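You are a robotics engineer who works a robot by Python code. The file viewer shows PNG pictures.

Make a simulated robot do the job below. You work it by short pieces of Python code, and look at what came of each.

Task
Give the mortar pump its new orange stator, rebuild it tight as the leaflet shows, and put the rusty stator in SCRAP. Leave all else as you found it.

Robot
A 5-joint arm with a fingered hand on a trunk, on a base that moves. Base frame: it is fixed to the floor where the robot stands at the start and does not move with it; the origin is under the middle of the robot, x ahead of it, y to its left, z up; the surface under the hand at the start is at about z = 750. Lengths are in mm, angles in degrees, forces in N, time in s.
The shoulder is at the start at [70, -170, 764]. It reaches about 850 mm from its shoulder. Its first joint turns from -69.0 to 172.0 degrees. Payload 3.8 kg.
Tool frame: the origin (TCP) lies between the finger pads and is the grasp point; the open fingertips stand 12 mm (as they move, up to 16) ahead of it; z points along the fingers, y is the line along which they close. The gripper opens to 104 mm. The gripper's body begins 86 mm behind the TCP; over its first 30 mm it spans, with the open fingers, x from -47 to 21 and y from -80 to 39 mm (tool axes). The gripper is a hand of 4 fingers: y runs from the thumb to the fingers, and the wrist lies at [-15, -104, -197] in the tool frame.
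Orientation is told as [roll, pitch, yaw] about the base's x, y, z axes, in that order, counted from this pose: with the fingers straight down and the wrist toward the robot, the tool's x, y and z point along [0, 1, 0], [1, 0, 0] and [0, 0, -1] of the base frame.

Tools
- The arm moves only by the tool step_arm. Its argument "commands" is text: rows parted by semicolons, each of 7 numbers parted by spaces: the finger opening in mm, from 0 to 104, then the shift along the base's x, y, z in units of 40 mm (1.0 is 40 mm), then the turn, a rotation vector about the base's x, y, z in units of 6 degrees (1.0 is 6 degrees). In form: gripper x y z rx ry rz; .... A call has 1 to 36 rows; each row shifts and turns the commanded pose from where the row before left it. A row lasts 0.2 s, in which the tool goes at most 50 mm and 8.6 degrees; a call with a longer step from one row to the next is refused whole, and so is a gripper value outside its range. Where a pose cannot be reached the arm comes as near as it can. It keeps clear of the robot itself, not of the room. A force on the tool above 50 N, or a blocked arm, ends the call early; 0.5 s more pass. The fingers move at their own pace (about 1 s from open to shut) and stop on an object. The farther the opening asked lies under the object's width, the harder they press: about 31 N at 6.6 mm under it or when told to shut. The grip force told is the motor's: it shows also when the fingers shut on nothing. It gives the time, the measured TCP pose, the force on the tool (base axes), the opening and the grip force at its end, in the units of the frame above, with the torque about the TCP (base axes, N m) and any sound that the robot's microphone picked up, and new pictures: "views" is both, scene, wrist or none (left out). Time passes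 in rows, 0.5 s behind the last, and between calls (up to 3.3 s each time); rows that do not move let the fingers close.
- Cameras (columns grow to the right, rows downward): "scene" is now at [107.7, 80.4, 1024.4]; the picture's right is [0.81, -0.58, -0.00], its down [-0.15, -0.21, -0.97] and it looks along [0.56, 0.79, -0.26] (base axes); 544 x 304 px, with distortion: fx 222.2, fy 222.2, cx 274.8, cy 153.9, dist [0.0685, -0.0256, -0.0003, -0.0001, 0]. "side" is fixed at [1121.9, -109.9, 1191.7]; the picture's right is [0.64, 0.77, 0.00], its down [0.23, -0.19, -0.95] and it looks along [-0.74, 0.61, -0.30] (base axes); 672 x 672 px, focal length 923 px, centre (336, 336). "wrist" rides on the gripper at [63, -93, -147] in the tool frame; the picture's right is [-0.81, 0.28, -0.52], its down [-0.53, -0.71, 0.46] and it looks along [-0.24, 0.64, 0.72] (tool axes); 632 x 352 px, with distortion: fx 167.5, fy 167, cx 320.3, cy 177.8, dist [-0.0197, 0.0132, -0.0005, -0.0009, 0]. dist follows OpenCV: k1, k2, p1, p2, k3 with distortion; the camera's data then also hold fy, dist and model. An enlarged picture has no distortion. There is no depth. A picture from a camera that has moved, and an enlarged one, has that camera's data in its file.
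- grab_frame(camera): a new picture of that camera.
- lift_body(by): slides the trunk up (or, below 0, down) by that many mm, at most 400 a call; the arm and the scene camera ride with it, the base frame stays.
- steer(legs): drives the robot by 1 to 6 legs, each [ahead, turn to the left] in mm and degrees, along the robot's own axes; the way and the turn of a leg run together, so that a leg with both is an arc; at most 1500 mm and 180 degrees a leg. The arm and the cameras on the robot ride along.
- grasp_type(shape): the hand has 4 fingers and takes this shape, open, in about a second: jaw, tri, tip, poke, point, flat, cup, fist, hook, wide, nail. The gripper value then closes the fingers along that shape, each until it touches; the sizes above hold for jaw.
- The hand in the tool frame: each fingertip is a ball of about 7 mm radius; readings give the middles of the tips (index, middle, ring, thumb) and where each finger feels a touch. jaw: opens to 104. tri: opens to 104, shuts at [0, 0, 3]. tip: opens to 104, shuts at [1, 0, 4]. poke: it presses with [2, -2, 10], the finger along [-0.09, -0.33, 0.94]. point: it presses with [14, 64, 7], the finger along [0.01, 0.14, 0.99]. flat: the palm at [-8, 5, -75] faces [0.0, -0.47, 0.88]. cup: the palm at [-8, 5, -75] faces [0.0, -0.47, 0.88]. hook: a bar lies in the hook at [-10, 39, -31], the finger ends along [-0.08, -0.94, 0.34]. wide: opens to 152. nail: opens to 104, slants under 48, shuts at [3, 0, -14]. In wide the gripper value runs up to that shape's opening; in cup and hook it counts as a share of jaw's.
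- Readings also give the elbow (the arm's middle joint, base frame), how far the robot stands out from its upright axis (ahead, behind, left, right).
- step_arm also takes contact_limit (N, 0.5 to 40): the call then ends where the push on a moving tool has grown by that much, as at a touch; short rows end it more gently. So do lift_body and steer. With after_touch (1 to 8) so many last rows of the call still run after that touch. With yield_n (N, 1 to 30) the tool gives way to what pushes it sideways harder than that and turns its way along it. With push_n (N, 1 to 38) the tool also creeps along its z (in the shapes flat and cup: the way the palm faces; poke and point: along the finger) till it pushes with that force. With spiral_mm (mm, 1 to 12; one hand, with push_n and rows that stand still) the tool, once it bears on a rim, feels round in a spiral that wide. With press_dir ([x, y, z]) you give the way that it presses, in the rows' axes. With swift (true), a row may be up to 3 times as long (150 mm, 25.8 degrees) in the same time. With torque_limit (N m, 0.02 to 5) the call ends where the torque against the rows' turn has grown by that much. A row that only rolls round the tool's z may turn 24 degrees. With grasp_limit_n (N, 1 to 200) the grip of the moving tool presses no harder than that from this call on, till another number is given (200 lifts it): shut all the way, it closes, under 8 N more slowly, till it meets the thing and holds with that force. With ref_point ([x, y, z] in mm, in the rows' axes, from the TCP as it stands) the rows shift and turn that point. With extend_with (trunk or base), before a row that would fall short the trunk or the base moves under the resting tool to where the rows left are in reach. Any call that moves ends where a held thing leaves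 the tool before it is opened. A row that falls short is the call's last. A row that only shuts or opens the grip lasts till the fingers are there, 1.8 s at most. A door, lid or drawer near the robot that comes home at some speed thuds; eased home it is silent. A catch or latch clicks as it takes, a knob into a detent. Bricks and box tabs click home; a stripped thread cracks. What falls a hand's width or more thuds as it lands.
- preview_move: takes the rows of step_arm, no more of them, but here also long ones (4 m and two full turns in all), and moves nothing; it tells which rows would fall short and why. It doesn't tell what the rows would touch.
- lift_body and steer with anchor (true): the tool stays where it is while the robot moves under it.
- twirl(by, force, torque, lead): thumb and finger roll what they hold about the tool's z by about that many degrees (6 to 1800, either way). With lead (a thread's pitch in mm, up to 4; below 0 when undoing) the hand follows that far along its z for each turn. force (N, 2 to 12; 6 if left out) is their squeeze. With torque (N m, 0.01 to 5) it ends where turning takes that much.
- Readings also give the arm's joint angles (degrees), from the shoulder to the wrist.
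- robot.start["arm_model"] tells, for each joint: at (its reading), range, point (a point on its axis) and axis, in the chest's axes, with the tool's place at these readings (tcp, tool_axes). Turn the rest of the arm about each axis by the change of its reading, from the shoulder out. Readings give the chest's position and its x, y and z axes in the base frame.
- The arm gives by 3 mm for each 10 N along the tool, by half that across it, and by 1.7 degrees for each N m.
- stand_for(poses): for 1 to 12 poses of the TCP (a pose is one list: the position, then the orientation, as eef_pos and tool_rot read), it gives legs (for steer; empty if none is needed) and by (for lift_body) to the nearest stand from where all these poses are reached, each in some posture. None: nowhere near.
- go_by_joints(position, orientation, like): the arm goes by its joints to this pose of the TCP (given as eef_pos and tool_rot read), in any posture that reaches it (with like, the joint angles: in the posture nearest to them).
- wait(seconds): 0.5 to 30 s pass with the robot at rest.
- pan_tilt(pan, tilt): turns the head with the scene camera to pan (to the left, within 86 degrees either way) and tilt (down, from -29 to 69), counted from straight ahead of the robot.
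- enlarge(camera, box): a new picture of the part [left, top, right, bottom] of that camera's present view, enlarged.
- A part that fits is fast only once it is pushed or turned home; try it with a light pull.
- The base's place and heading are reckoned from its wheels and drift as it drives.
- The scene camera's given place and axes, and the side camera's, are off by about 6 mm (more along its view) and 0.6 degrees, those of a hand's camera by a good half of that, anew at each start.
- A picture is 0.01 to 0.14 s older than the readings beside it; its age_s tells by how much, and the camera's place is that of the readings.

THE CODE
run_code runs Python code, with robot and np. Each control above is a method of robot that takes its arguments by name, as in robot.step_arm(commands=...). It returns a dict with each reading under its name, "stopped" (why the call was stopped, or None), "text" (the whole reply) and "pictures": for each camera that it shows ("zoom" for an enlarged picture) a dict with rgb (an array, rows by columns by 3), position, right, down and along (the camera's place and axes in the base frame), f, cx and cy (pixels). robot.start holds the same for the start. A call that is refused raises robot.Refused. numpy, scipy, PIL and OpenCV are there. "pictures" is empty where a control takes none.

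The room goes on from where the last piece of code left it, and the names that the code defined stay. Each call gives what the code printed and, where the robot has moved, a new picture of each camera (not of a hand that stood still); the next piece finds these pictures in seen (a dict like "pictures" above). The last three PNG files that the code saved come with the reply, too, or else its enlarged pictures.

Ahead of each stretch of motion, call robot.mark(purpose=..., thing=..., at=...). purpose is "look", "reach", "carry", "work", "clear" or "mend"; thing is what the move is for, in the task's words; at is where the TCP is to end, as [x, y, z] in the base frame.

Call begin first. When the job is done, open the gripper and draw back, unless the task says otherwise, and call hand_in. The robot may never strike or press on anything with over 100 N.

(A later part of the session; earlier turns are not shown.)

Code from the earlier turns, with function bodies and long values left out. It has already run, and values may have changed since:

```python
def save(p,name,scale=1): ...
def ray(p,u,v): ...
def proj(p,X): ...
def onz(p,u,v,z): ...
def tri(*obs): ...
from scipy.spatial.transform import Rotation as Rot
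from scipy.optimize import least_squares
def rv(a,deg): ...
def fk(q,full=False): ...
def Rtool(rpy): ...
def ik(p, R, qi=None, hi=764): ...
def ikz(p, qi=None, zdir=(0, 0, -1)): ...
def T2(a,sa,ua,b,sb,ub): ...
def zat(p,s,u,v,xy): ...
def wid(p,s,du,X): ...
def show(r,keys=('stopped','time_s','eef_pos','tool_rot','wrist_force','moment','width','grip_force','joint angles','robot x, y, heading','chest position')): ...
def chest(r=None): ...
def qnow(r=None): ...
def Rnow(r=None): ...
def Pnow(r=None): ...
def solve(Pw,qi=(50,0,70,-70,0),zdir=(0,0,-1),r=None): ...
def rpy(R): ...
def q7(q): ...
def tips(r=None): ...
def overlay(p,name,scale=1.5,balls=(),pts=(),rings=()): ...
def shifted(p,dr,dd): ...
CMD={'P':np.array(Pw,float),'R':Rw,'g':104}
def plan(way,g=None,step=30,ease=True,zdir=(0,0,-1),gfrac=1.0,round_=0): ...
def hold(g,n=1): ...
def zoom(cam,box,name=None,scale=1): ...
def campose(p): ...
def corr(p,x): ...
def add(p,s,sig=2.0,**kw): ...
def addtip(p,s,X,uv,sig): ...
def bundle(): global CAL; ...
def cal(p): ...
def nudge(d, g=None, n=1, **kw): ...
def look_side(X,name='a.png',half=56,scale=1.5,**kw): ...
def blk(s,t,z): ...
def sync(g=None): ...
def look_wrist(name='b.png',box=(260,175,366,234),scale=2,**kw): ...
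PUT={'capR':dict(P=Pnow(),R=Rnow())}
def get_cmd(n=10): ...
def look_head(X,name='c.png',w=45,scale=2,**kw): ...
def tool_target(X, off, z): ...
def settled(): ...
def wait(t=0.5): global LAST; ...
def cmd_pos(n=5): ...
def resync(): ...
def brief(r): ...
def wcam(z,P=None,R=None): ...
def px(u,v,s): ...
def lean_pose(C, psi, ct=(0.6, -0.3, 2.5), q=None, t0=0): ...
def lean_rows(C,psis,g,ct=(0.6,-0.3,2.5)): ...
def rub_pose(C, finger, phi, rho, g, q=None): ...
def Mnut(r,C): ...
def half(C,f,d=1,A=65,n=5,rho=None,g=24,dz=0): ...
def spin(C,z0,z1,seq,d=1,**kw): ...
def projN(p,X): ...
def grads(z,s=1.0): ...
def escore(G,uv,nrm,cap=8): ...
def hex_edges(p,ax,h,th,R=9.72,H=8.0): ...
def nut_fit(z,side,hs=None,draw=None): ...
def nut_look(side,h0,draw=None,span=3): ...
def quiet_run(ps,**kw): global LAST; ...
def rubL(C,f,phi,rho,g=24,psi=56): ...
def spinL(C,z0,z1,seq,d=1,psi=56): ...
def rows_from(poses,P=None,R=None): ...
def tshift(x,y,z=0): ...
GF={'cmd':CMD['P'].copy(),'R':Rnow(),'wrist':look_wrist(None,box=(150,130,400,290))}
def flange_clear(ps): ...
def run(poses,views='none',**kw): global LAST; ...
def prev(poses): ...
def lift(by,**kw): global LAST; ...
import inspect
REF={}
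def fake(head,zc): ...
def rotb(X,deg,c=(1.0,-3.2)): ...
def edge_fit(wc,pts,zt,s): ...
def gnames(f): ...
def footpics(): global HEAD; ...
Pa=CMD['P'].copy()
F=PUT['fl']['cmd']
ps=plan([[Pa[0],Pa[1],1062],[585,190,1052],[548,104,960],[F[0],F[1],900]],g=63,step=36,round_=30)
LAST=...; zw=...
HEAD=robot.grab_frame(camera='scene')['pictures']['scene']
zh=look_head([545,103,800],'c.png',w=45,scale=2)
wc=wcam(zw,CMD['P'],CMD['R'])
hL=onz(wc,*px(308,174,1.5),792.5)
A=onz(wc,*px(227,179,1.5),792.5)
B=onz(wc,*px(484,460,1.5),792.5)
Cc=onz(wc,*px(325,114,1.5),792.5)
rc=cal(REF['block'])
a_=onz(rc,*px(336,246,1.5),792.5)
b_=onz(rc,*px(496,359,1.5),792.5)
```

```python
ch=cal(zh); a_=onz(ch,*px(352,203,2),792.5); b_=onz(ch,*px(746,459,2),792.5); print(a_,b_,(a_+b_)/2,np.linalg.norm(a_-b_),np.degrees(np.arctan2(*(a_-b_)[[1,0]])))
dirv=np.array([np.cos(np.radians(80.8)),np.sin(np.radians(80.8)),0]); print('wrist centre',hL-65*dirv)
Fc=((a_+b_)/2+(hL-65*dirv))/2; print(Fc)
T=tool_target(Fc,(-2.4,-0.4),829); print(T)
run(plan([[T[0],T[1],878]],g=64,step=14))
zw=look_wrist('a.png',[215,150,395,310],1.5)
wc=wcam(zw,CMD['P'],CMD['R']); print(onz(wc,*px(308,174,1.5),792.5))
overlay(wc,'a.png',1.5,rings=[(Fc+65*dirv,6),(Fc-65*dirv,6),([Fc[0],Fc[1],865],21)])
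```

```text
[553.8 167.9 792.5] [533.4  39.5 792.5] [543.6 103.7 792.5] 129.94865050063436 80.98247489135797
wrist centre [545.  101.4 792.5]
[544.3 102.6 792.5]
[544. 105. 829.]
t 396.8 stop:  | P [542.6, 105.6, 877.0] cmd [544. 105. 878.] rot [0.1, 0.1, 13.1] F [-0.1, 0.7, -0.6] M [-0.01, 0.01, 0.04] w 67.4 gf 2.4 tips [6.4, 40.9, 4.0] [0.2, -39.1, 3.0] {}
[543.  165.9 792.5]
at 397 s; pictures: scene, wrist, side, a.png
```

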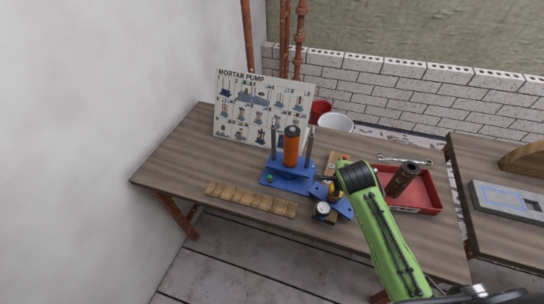

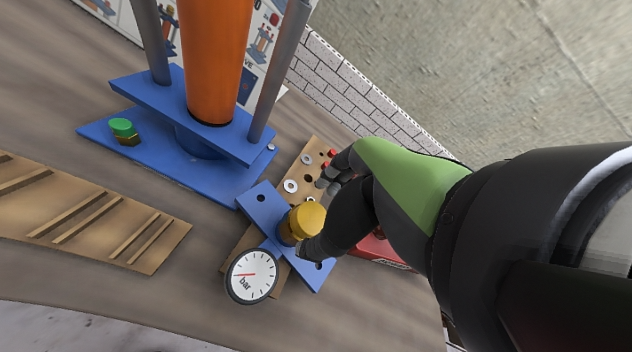

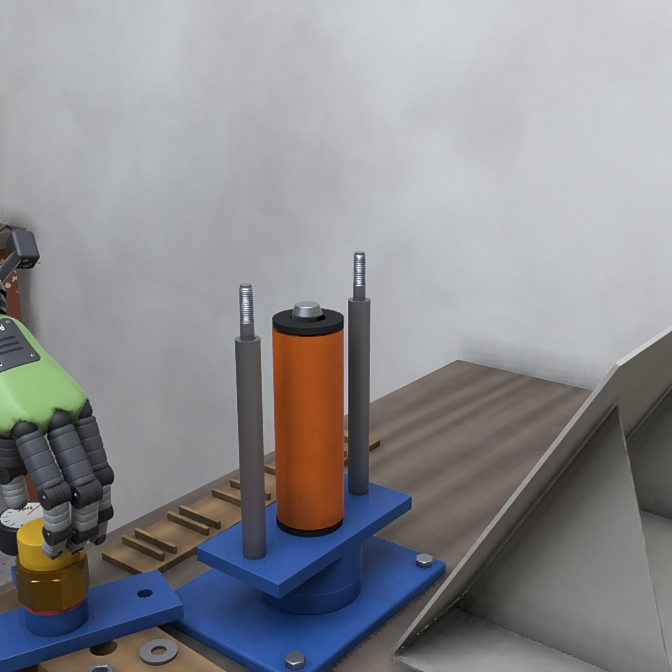

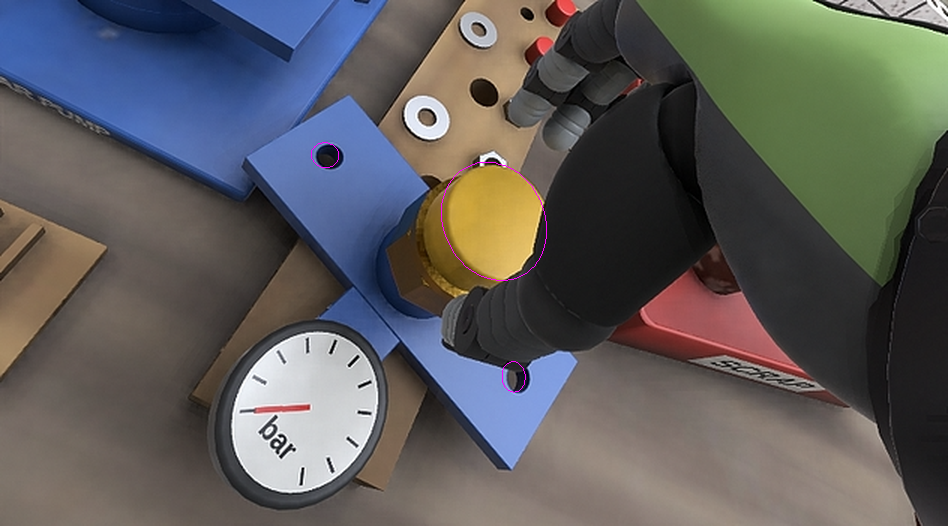

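```python
r=run(plan([[544.6,103.6,866],[544.6,103.6,828.6]],g=61,step=10,ease=False),contact_limit=6)
if not r['stopped']:
    run(hold(0,1),grasp_limit_n=31)
    print(LAST['fingertips'],LAST['touch'])
zw=look_wrist('a.png',[215,150,395,310],1.5)
save(GF['wrist'],'b.png',1.5); print(GF['wrist']['read']['fingertips'],GF['wrist']['read'].get('touch'))
print(type(GF['up']))
```

```text
t 399.2 stop:  | P [543.8, 103.8, 828.2] cmd [544.6 103.6 828.6] rot [0.2, 0.2, 15.8] F [-0.4, -1.1, 0.4] M [-0.02, 0.01, 0.02] w 61.4 gf 0.0 tips [5.5, 36.9, 4.0] [-0.4, -37.5, 2.0] {}
t 400.6 stop:  | P [542.7, 103.8, 827.7] cmd [544.6 103.6 828.6] rot [0.2, 0.2, 15.8] F [-3.1, 0.2, 0.2] M [0.01, -0.07, 0.0] w 41.0 gf 31.8 tips [5.8, 26.9, 3.8] [0.8, -29.5, 2.5] {'mean force': [-0.02, 0.21, 0.03], 'touch': [[4.8, 23.3, 4.1], [-10.5, 22.8, 3.7], None, [0.3, -24.9, 2.6]]}
[[5.8, 26.9, 3.8], [-11.1, 26.9, 3.4], [-27.3, 23.3, -0.4], [0.8, -29.5, 2.5]] [[4.8, 23.3, 4.1], [-10.5, 22.8, 3.7], None, [0.3, -24.9, 2.6]]
[[6.1, 27.1, 3.9], [-11.0, 26.7, 3.6], [-26.7, 22.3, -0.4], [0.0, -29.5, 2.9]] [[4.3, 22.9, 3.6], [-10.1, 22.1, 4.0], None, [-1.4, -24.7, 3.3]]
<class 'dict'>
at 401 s; pictures: scene, wrist, side, a.png, b.png
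```

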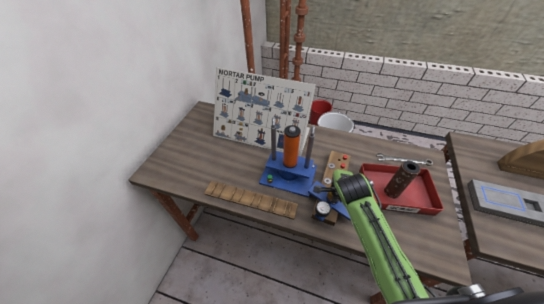

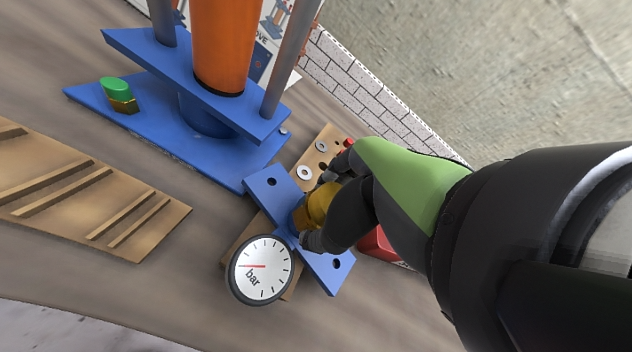

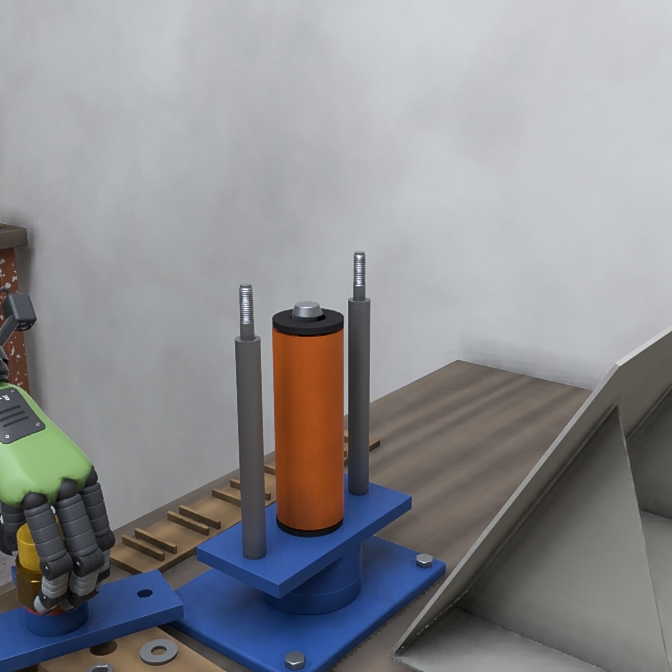

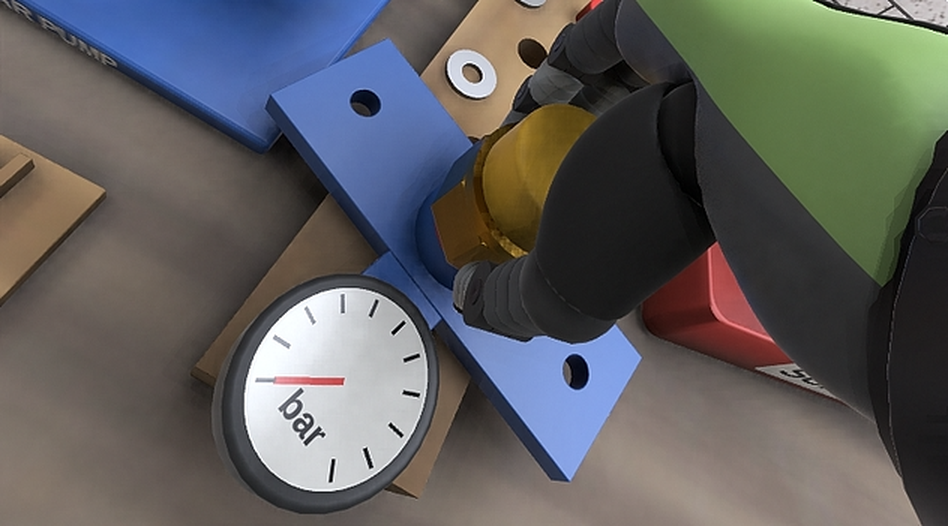

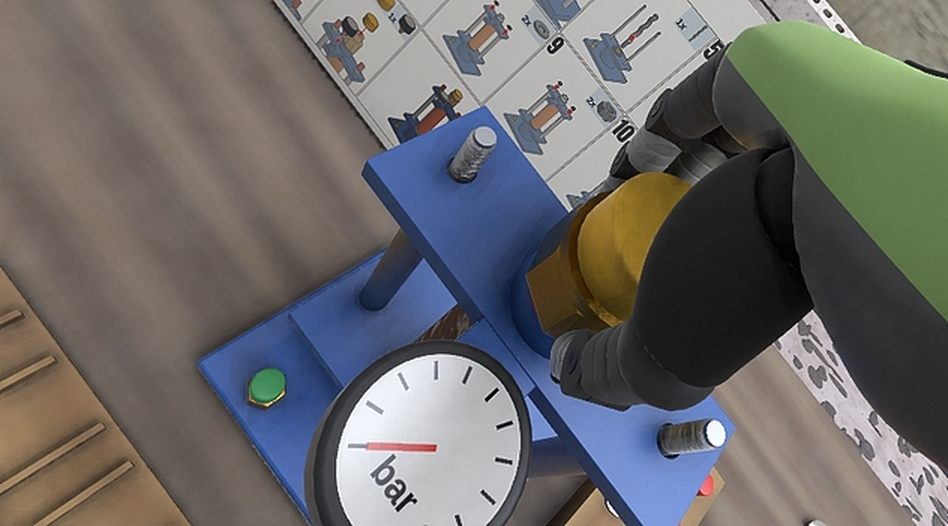

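```python
w1=wcam(zw); w0=wcam(GF['wrist'])
def holes(wc,a,b,s,zt):
    A=onz(wc,*px(*a,s),zt);B=onz(wc,*px(*b,s),zt); return A,B,(A+B)/2,round(np.linalg.norm(A-B),1),round(np.degrees(np.arctan2((A-B)[1],(A-B)[0])),2)
print('now',holes(w1,(365,102),(575,372),1.5,36)); print('first',holes(w0,(464,169),(671,440),1.5,36))
ps=plan([[CMD['P'][0],CMD['P'][1],850],[547,98,900],[612,98,980],[665,125,1075],[640,200,1108],[590,292,1106],[585,299.5,1099]],step=34,round_=30)
for p,c_ in zip(ps,flange_clear(ps)): print(p[0],c_)
prev(ps)
```

```text
now (array([56.3, 28. , 36. ]), array([-61.1, -27.6,  36. ]), array([-2.4,  0.2, 36. ]), np.float64(130.0), np.float64(25.34))
first (array([55.6, 27.8, 36. ]), array([-60.6, -28.6,  36. ]), array([-2.5, -0.4, 36. ]), np.float64(129.2), np.float64(25.9))
[544.6 103.6 837.7] (48, 23)
[544.7 103.4 848.2] (48, 24)
[545.2 102.3 861.5] (50, 25)
[546.1 100.4 878.5] (53, 28)
[551.   98.7 899.4] (54, 37)
[564.6  98.  921.7] (50, 53)
[584.   98.  945.5] (43, 77)
[605.3  98.8 972.7] (45, 104)
[ 625.2  104.8 1003.7] (51, 134)
[ 643.5  114.1 1036.5] (57, 165)
[ 658.6  127.7 1068.9] (41, 196)
[ 654.2  157.5 1089.3] (26, 216)
[ 643.6  188.  1101.7] (18, 228)
[ 631.3  215.5 1107.1] (22, 234)
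[ 619.   238.7 1107.2] (22, 234)
[ 608.7  257.7 1106.7] (21, 233)
[ 600.5  272.7 1106.4] (21, 233)
[ 594.1  284.4 1106.2] (21, 233)
[ 589.   293.3 1104.3] (19, 231)
[ 585.   299.5 1099. ] (14, 225)
every row is in reach
at 401 s; pictures: scene, wrist, side
```

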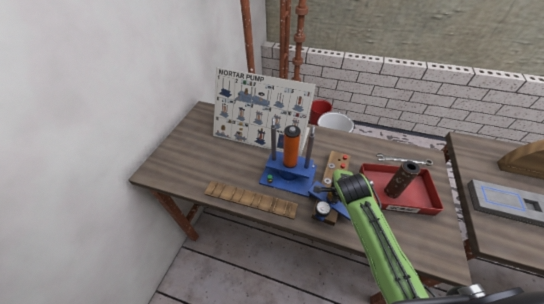

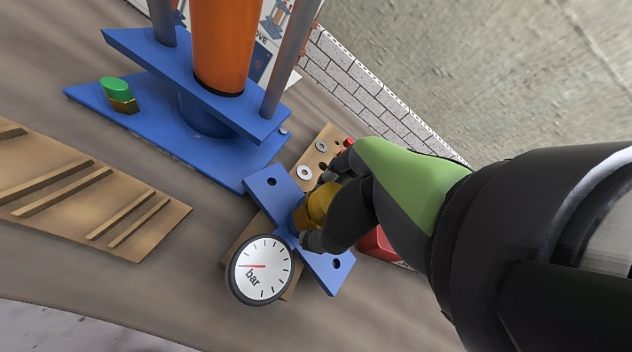

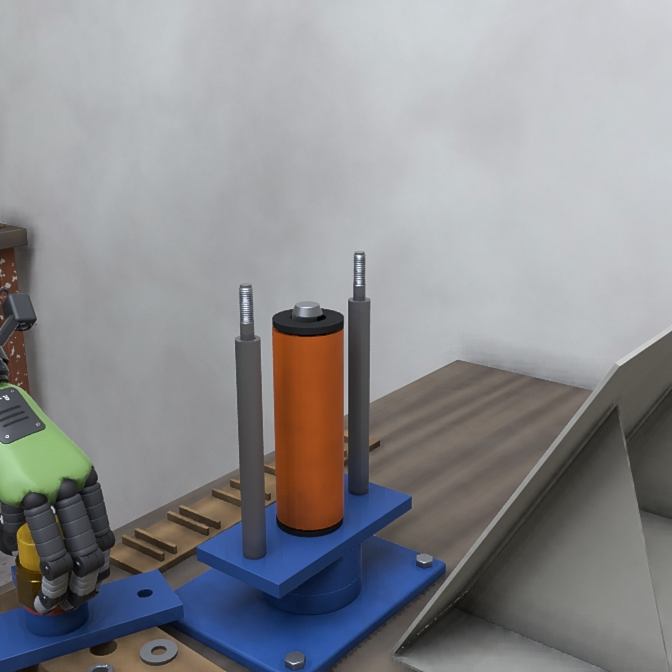

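```python
robot.mark(purpose='carry',thing='flange',at=[585,300,1041])
run(ps)
HEAD=robot.grab_frame(camera='scene')['pictures']['scene']; HEAD['cam']='scene'
zw=look_wrist('a.png',[215,150,395,310],1.5)
zs=look_side([586,298,1045],'b.png',half=110,scale=1.5)
zh=look_head([586,298,1045],'c.png',w=55,scale=2)
```

```text
t 405.8 stop:  | P [584.0, 298.7, 1099.6] cmd [ 585.   299.5 1099. ] rot [0.1, 0.1, 38.1] F [0.6, 0.2, -14.7] M [0.11, -0.12, -0.01] w 33.1 gf 30.7 tips [6.8, 27.2, 4.3] [-2.5, -28.5, 2.7] {'touch': [[6.2, 22.5, 4.4], [-10.4, 24.2, 3.6], None, [-1.5, -23.3, 2.4]]}
at 406 s; pictures: scene, wrist, side, a.png, b.png, c.png
```

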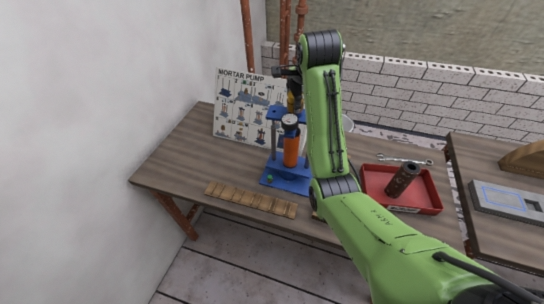

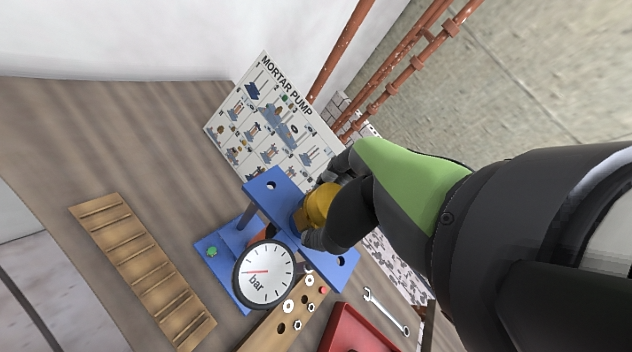

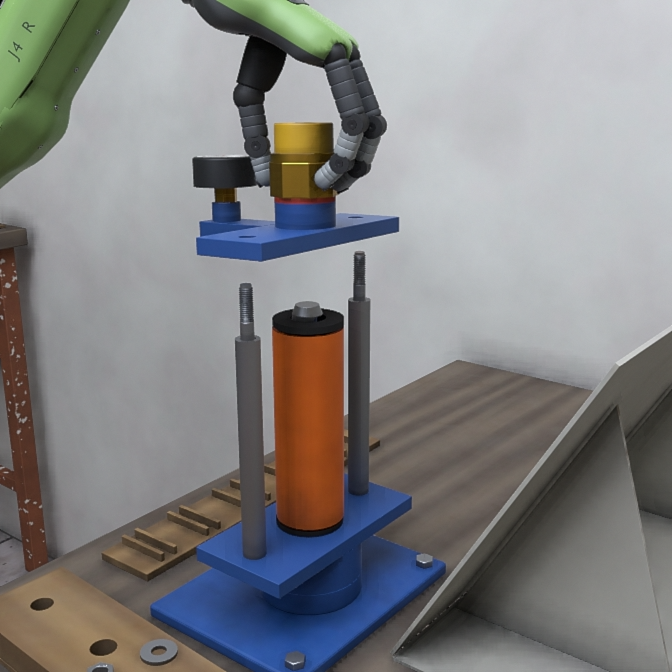

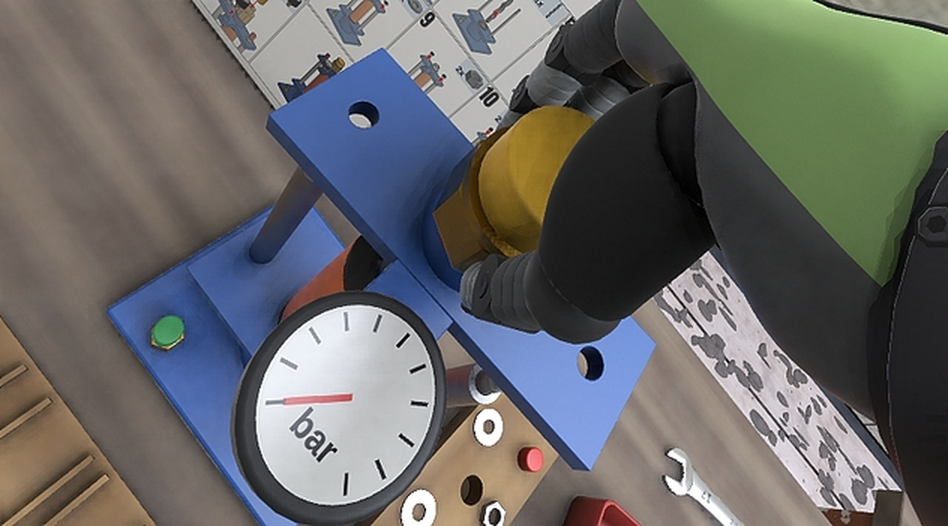

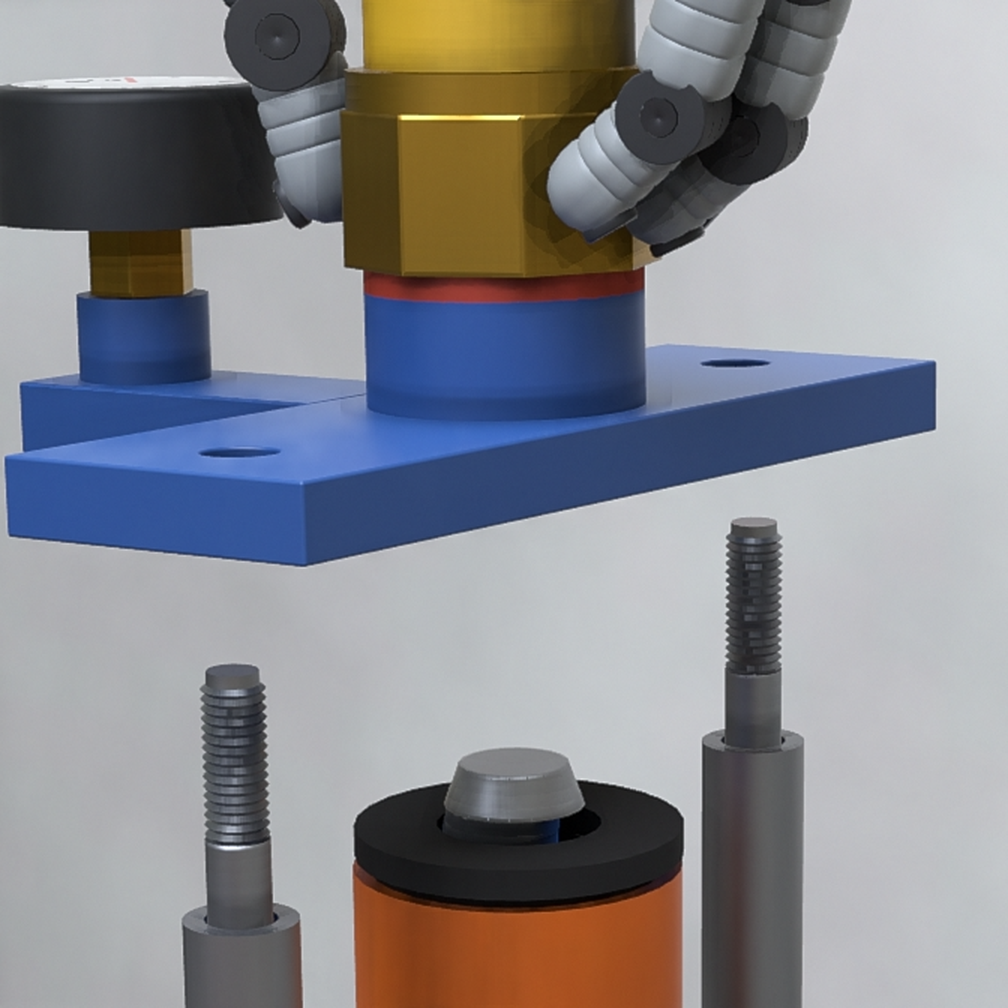

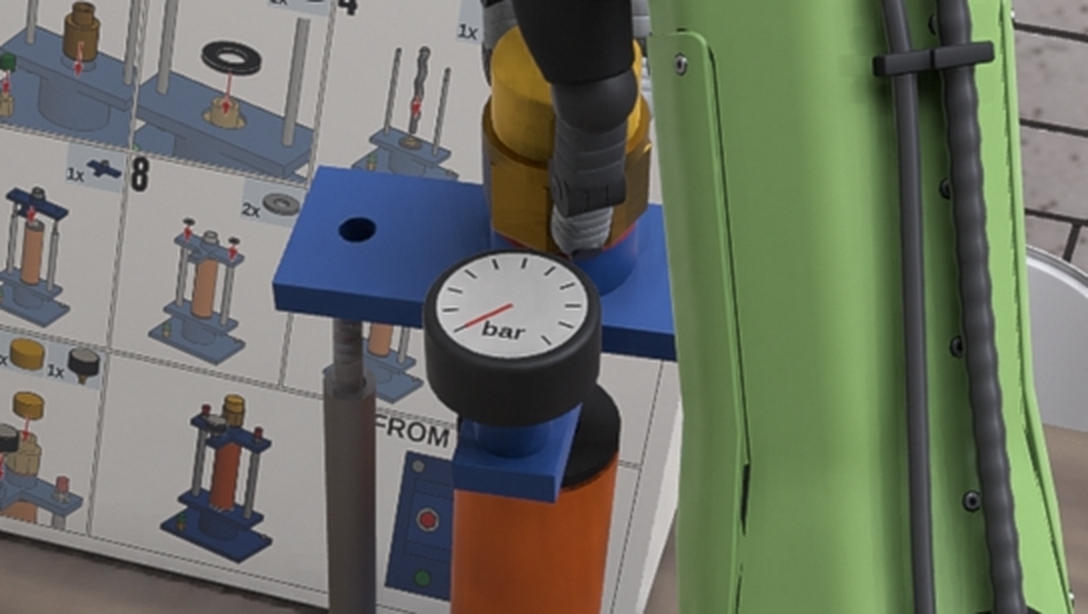

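```python
cs,ch,cw=cal(zs),cal(zh),wcam(zw,CMD['P'],CMD['R'])
HL,e1=tri((cs,*px(735,363,1.5)),(cw,*px(363,114,1.5)),(ch,*px(357,229,2))); HR,e2=tri((cs,*px(240,452,1.5)),(cw,*px(590,363,1.5)))
HL2,e3=tri((cs,*px(735,363,1.5)),(cw,*px(363,114,1.5)))
print(HL,e1,HL2,e3,HR,e2,np.linalg.norm(HL2-HR),np.degrees(np.arctan2(*(HL2-HR)[[1,0]])))
print(holes(wcam(zw),(363,114),(590,363),1.5,36))
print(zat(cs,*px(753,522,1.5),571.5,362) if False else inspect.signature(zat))
print('rods',onz(cs,*px(753,522,1.5),1031),onz(cs,*px(233,670,1.5),1031),proj(cs,[571.5,362,1031])*1.5,proj(cs,[600.2,235.3,1031])*1.5)
for a_,b_,c_ in [((935,362),None,(319,167)),]:
    pass
C1,e=tri((cs,*px(935,362,1.5)),(cw,*px(383,48,1.5))); print('corner far-left',C1,e)
C2,e=tri((cs,*px(303,483,1.5)),(cw,*px(655,343,1.5))); print('corner far-right',C2,e)
C3,e=tri((cs,*px(6,457,1.5)),(cw,*px(589,469,1.5))); print('corner near-right',C3,e)
C4,e=tri((cs,*px(665,345,1.5)),(cw,*px(269,113,1.5))); print('corner near-left',C4,e)
```

```text
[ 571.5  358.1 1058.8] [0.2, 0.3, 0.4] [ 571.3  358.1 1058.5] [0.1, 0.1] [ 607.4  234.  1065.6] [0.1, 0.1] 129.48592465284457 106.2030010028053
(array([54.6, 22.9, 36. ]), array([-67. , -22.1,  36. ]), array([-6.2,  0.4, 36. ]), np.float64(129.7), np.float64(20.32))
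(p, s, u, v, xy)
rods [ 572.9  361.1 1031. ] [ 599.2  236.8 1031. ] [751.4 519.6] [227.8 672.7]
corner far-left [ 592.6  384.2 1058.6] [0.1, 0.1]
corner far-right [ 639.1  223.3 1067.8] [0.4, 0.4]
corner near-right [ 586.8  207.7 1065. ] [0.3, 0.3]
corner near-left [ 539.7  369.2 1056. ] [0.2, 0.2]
at 406 s; pictures: none, as the robot has not moved
```

```python
pts=np.array([C1,C2,C3,C4,HL2,HR]); cen=(HL2+HR)/2
nrm=np.linalg.svd(pts-pts.mean(0))[2][2]; nrm*=np.sign(nrm[2]); ax=(HL2-HR)/np.linalg.norm(HL2-HR); print('normal',np.degrees(nrm),cen)
ax_edges=(C1-C2+C4-C3); print(np.degrees(np.arctan2(ax_edges[1],ax_edges[0])))
FLG=dict(hl=CMD['R'].T@(HL2-CMD['P']),hr=CMD['R'].T@(HR-CMD['P']),n=CMD['R'].T@nrm)
RL=np.array([571.7,362.2]); RR=np.array([600.6,235.7]); print(np.linalg.norm(RL-RR),np.degrees(np.arctan2(*(RL-RR)[[1,0]])))
def fl_pose(zc,wt=1.0,q=None):
    c_,A_=chest()
    def f(x):
        P_,R_=fk(x); P_=c_+A_@P_; R_=A_@R_
        n_=R_@FLG['n']; hl=P_+R_@FLG['hl']-n_*8; hr=P_+R_@FLG['hr']-n_*8
        return np.r_[10*(hl[:2]-RL),10*(hr[:2]-RR),10*((hl[2]+hr[2])/2+8-zc),wt*np.degrees(n_[:2])]
    s=least_squares(f,qnow() if q is None else q); P_,R_=fk(s.x); return c_+A_@P_,A_@R_,s.fun,s.x
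for zc in (1055,1030,1005):
    P_,R_,f_,q_=fl_pose(zc); print(zc,P_,rpy(R_),f_[:4]/10,'tilt',f_[5:],q_)
```

```text
normal [-3.6  2.2 57.1] [ 589.4  296.  1062. ]
106.18098187151728
129.75923859209408 102.86885222832981
1055 [ 583.3  301.8 1092.2] [ 2.6  1.  35. ] [ 0.  -0.1 -0.   0.1] tilt [-1.2  0.9] [  45.6    2.7   97.4 -106.9    7.5]
1030 [ 583.3  301.8 1067.2] [ 2.6  1.  35. ] [ 0.  -0.1 -0.   0.1] tilt [-1.2  0.9] [  42.6    2.6   97.1 -103.6    7.6]
1005 [ 583.3  301.8 1042.2] [ 2.6  1.  35. ] [ 0.  -0.1 -0.   0.1] tilt [-1.2  0.9] [  39.8    2.6   96.4 -100.1    7.8]
at 406 s; pictures: none, as the robot has not moved
```

```python
def slerp_to(Pn,Rn,n,g=None):
    out=[]; w=Rot.from_matrix(Rn@CMD['R'].T).as_rotvec()
    for i in range(1,n+1):
        out.append((CMD['P']+(Pn-CMD['P'])*i/n,Rot.from_rotvec(w*i/n).as_matrix()@CMD['R'],CMD['g'] if g is None else g))
    return out
Pn,Rn,_,_=fl_pose(1049)
ps=slerp_to(Pn,Rn,3)
if prev(ps):
    run(ps)
    HEAD=robot.grab_frame(camera='scene')['pictures']['scene']; HEAD['cam']='scene'
    zw=look_wrist('a.png',[215,150,395,310],1.5)
    zs=look_side([586,298,1045],'b.png',half=110,scale=1.5)
    zh=look_head([586,298,1045],'c.png',w=55,scale=2)
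```

```text
every row is in reach
t 407.1 stop:  | P [583.3, 301.0, 1086.7] cmd [ 583.3  301.8 1086.2] rot [2.7, 1.3, 34.6] F [0.1, 0.5, -15.7] M [0.06, -0.15, 0.01] w 33.1 gf 31.2 tips [5.8, 26.7, 4.4] [0.8, -28.9, 3.5] {'touch': [[5.3, 22.6, 4.7], [-10.7, 23.3, 4.1], None, [-0.9, -23.7, 3.2]]}
at 407 s; pictures: scene, wrist, side, a.png, b.png, c.png
```

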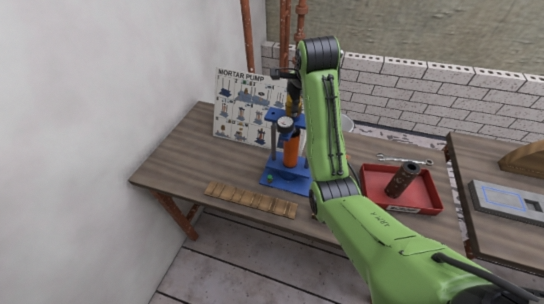

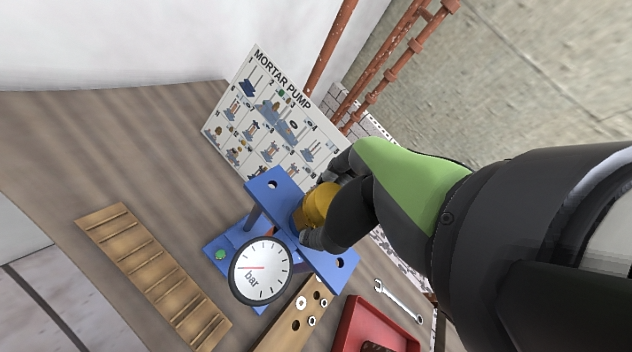

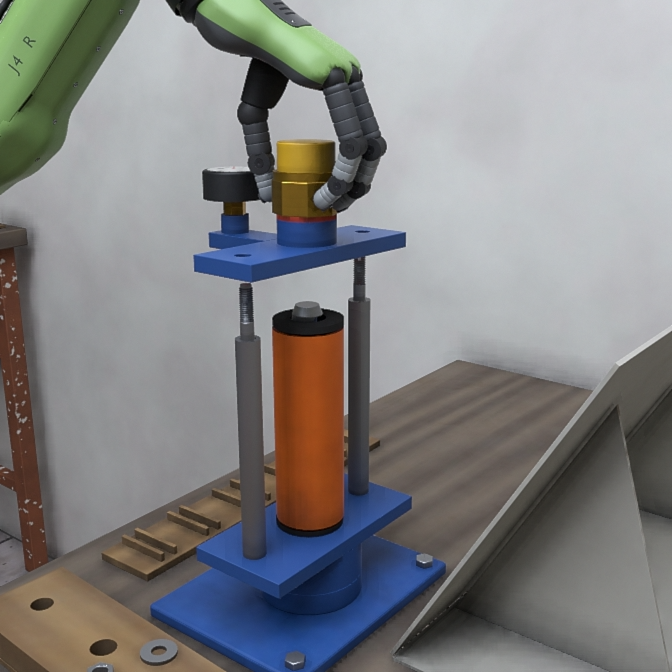

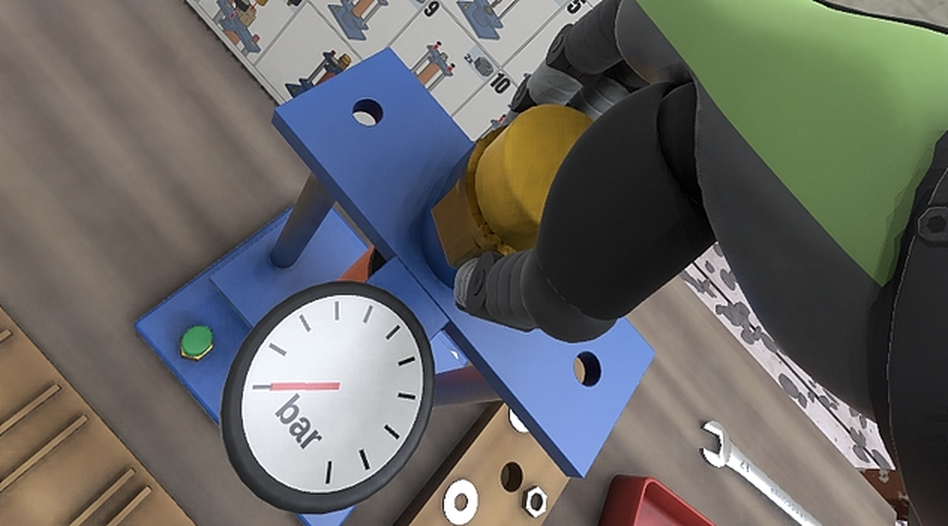

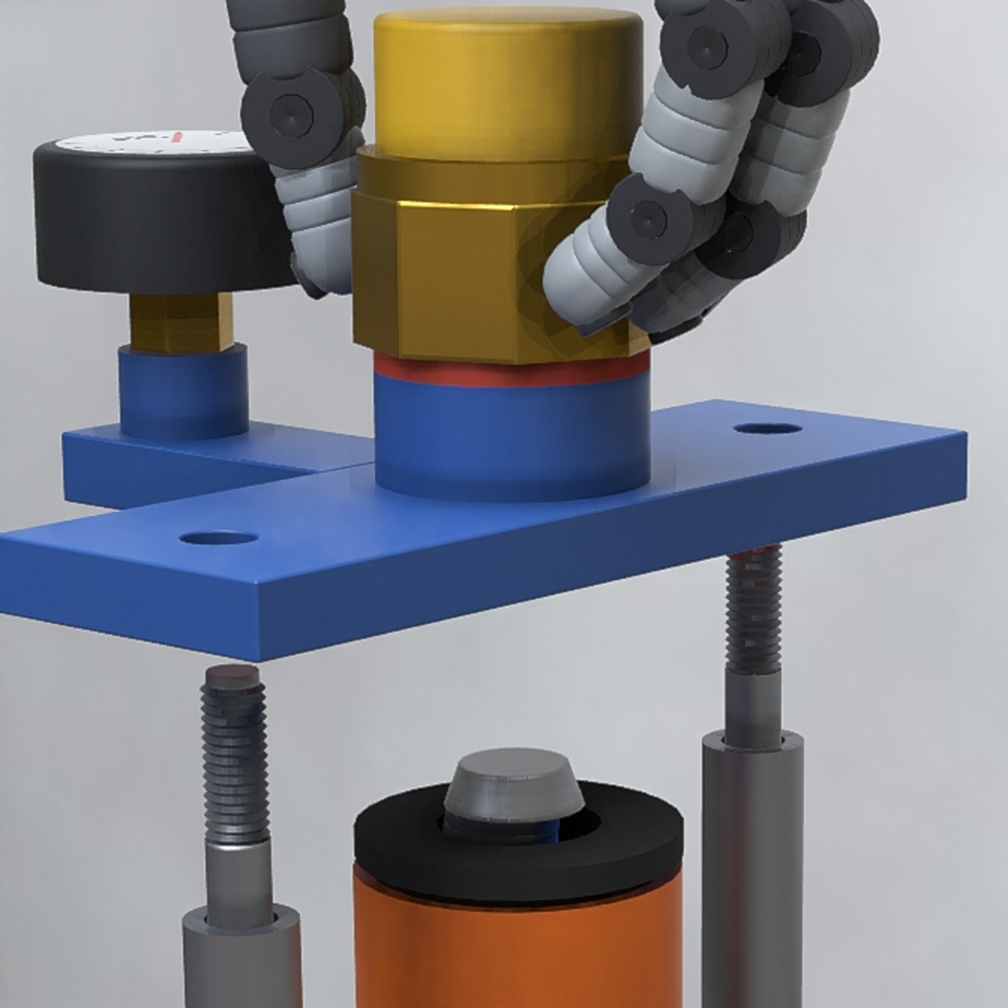

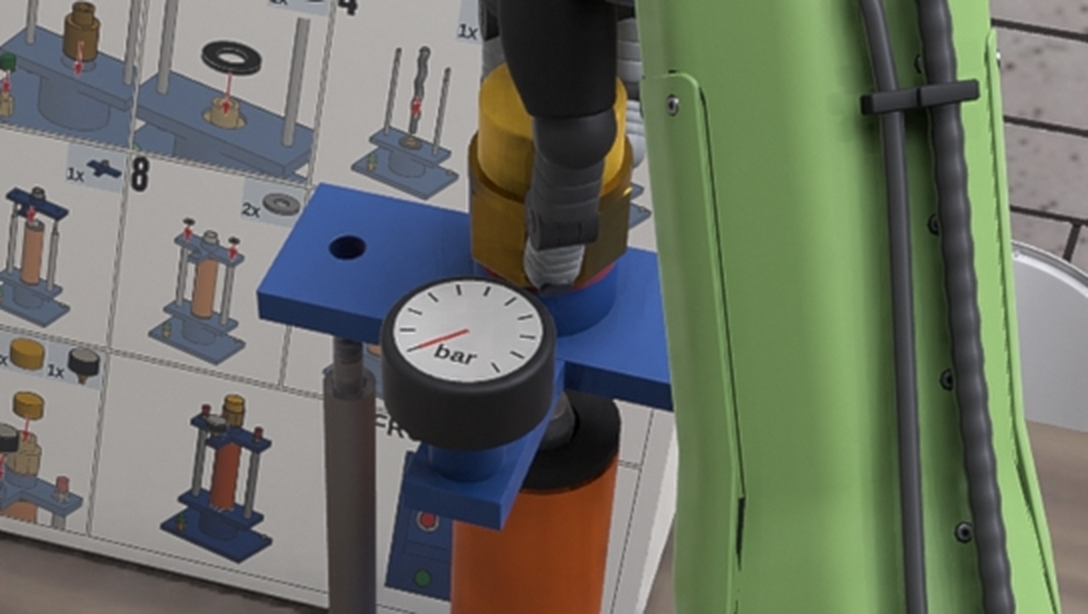

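```python
def fl_meas(sl,sr,wl,wr,corners):
    global FLG
    cs,cw=cal(zs),wcam(zw,CMD['P'],CMD['R'])
    HL,e1=tri((cs,*px(*sl,1.5)),(cw,*px(*wl,1.5))); HR,e2=tri((cs,*px(*sr,1.5)),(cw,*px(*wr,1.5)))
    Cs=[tri((cs,*px(*a_,1.5)),(cw,*px(*b_,1.5)))[0] for a_,b_ in corners]
    pts=np.array([HL,HR]+Cs); nrm=np.linalg.svd(pts-pts.mean(0))[2][2]; nrm*=np.sign(nrm[2])
    print('HL',HL,e1,'HR',HR,e2,'len',np.linalg.norm(HL-HR),'ang',np.degrees(np.arctan2(*(HL-HR)[[1,0]])),'normal',np.degrees(nrm[:2]))
    print('bottom offsets L',(HL-11*nrm)[:2]-RL,'R',(HR-11*nrm)[:2]-RR)
    FLG=dict(hl=CMD['R'].T@(HL-CMD['P']),hr=CMD['R'].T@(HR-CMD['P']),n=CMD['R'].T@nrm)
fl_meas((768,428),(218,537),(367,112),(587,369),[((967,432),(389,47)),((258,582),(655,351)),((716,400),(275,109))])
for zc in (1045,1005):
    P_,R_,f_,q_=fl_pose(zc); print(zc,P_,rpy(R_),f_[:4]/10,'tilt',f_[5:],q_)
print(onz(cal(zh),*px(347,247,2),1049))
```

```text
HL [ 574.   362.9 1047. ] [0.4, 0.4] HR [ 597.6  235.7 1051.1] [0.2, 0.2] len 129.42410809242065 ang 100.53376695095271 normal [-1.6  1.5]
bottom offsets L [2.6 0.4] R [-2.6 -0.3]
1045 [ 582.2  302.  1082. ] [ 1.2  0.2 37.4] [ 0.1 -0.2 -0.1  0.2] tilt [-3.2  2. ] [  43.9    2.4   98.1 -105.1    4.8]
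1005 [ 582.2  302.  1042. ] [ 1.2  0.2 37.4] [ 0.1 -0.2 -0.1  0.2] tilt [-3.2  2. ] [ 39.3   2.4  97.2 -99.6   5. ]
[ 573.2  362.8 1049. ]
at 407 s; pictures: none, as the robot has not moved
```

```python
Pn,Rn,_,_=fl_pose(1047)
w=Rot.from_matrix(Rn@CMD['R'].T).as_rotvec(); k=0.65
Pm=CMD['P']+(Pn-CMD['P'])*k; Pm[2]=Pn[2]; Rm=Rot.from_rotvec(w*k).as_matrix()@CMD['R']
run(slerp_to(Pm,Rm,3))
HEAD=robot.grab_frame(camera='scene')['pictures']['scene']; HEAD['cam']='scene'
zw=look_wrist('a.png',[215,150,395,310],1.5)
zs=look_side([586,298,1045],'b.png',half=110,scale=1.5)
zh=look_head([586,298,1045],'c.png',w=55,scale=2)
```

```text
t 408.0 stop:  | P [582.3, 302.0, 1083.0] cmd [ 582.6  301.9 1084. ] rot [1.8, 0.8, 36.3] F [-0.4, -0.4, -15.5] M [0.04, -0.18, -0.02] w 33.1 gf 31.2 tips [5.8, 26.7, 4.4] [0.8, -29.6, 3.3] {'touch': [[5.7, 23.2, 3.9], [-9.5, 22.7, 3.4], None, [-0.1, -24.2, 3.0]]}
at 408 s; pictures: scene, wrist, side, a.png, b.png, c.png
```

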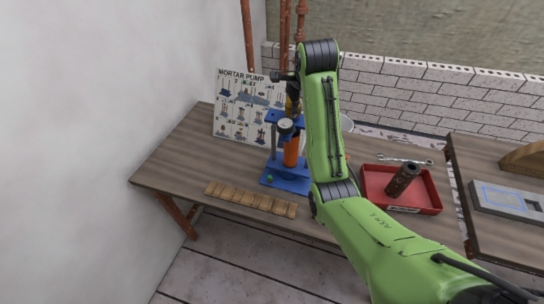

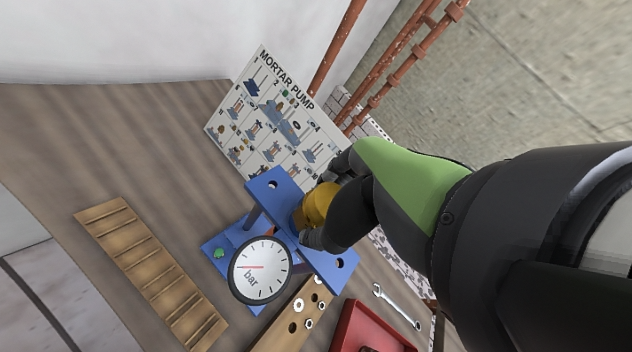

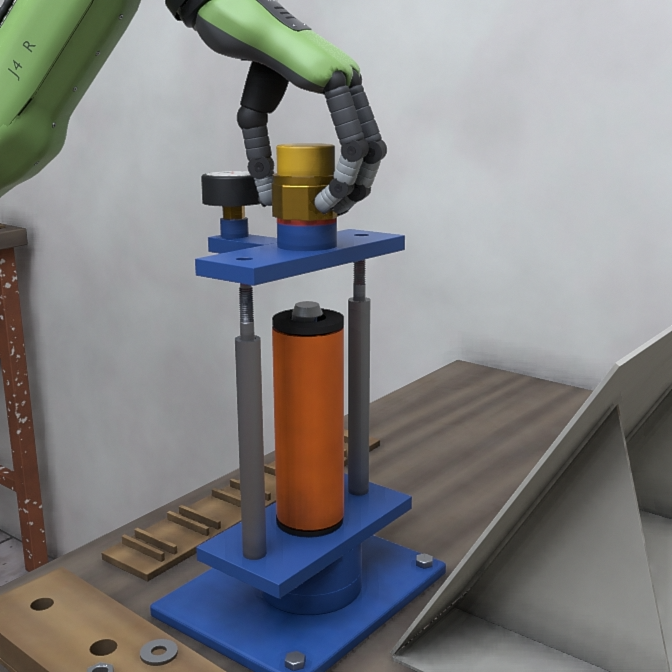

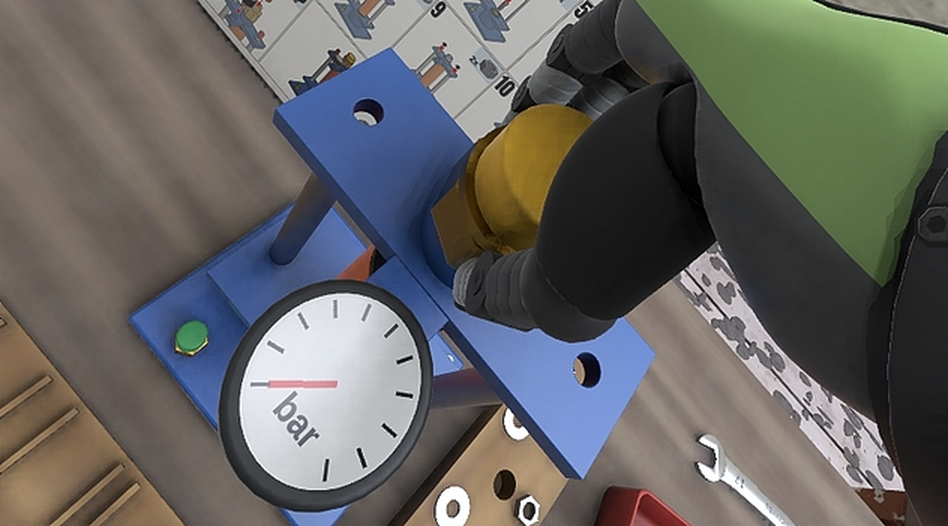

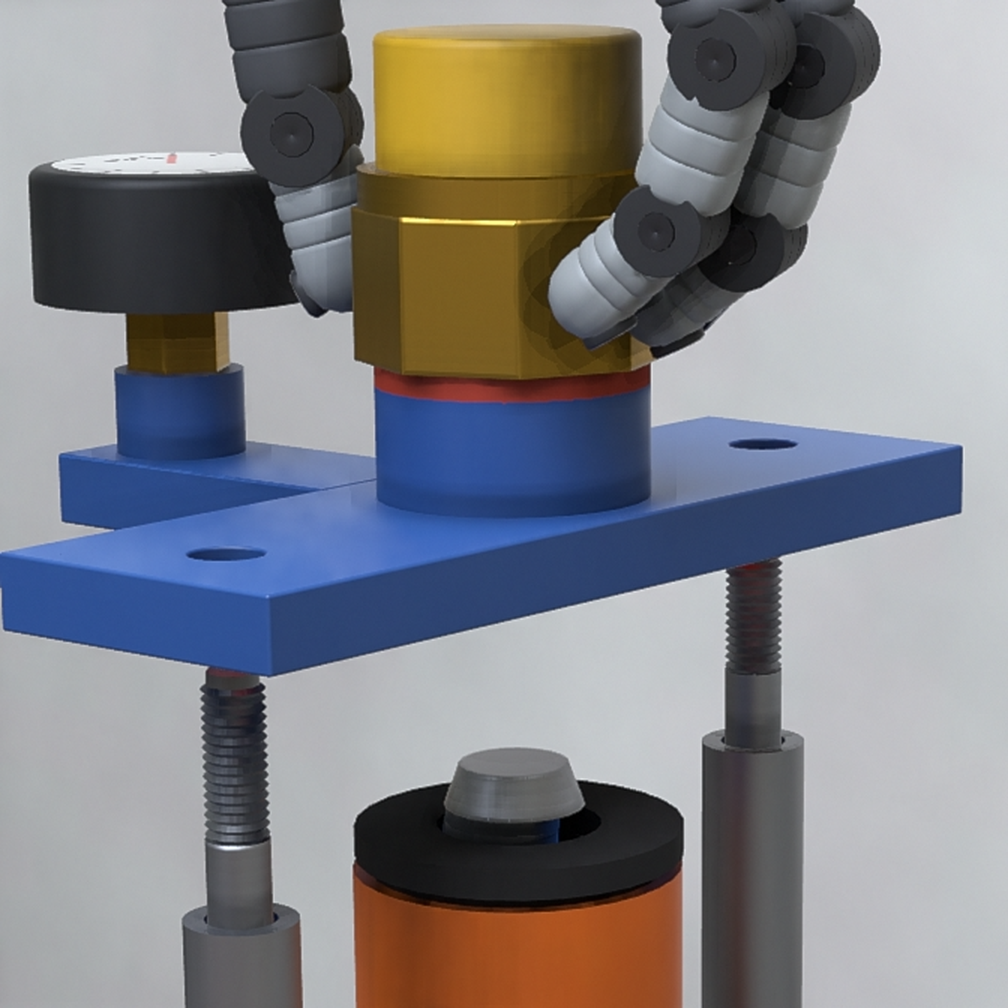

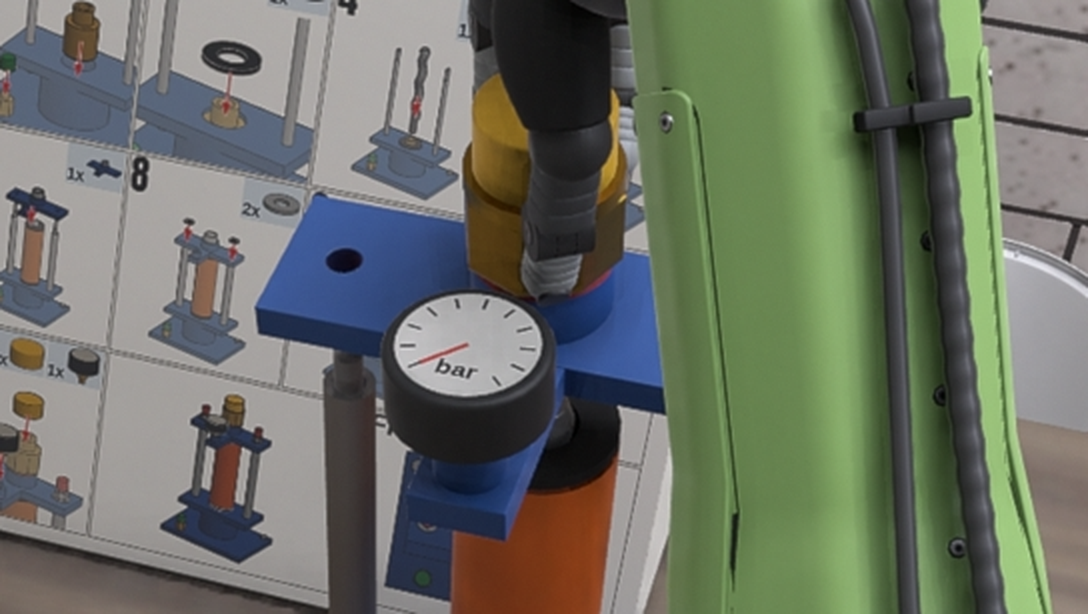

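```python
fl_meas((762,444),(226,554),(368,112),(587,370),[((962,447),(390,48)),((270,597),(655,353)),((707,418),(275,109))])
for zc in (1043,1005):
    P_,R_,f_,q_=fl_pose(zc); print(zc,P_,rpy(R_),f_[:4]/10,'tilt',f_[5:],q_)
print(onz(cal(zh),*px(344,260,2),1044.5))
```

```text
HL [ 572.8  362.5 1044.1] [0.5, 0.5] HR [ 599.6  235.6 1048.8] [0.3, 0.3] len 129.77889176130066 ang 101.92005633100479 normal [-2.3  1.8]
bottom offsets L [ 1.5 -0. ] R [-0.6 -0.4]
1043 [ 582.1  302.5 1080.5] [ 1.2  0.8 37.5] [ 0.  -0.1 -0.   0.1] tilt [-2.3  2.3] [  44.2    2.3   97.4 -105.3    4.7]
1005 [ 582.1  302.5 1042.5] [ 1.2  0.8 37.5] [ 0.  -0.1 -0.   0.1] tilt [-2.4  2.3] [  39.8    2.3   96.6 -100.1    4.9]
[ 572.   363.2 1044.5]
at 408 s; pictures: none, as the robot has not moved
```

```python
Pn,Rn,_,_=fl_pose(1045)
w=Rot.from_matrix(Rn@CMD['R'].T).as_rotvec(); k=0.8
Pm=CMD['P']+(Pn-CMD['P'])*k; Pm[2]=Pn[2]; Rm=Rot.from_rotvec(w*k).as_matrix()@CMD['R']
ps=slerp_to(Pm,Rm,2)
for zz in np.arange(Pm[2]-3,1036,-3.5): ps.append((np.array([Pm[0],Pm[1],zz]),Rm,0))
robot.mark(purpose='work',thing='flange',at=[float(Pm[0]),float(Pm[1]),1041])
if prev(ps):
    r=run(ps,contact_limit=9)
    zw=look_wrist('a.png',[215,150,395,310],1.5)
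    zs=look_side([586,298,1020],'b.png',half=110,scale=1.5)
```

```text
every row is in reach
t 409.8 stop: stopped in row 6: the force on the tool changed by as much as was asked; the commanded pos | P [581.1, 301.2, 1079.4] cmd [ 581.7  302.4 1078.7] rot [1.5, 1.0, 36.9] F [0.1, -0.1, -15.5] M [0.06, -0.14, 0.0] w 33.1 gf 30.5 tips [5.8, 26.7, 4.4] [0.8, -29.6, 3.3] {'touch': [[5.6, 23.0, 4.0], [-10.6, 22.2, 3.6], None, [-0.3, -23.5, 3.6]]}
at 410 s; pictures: scene, wrist, side, a.png, b.png
```

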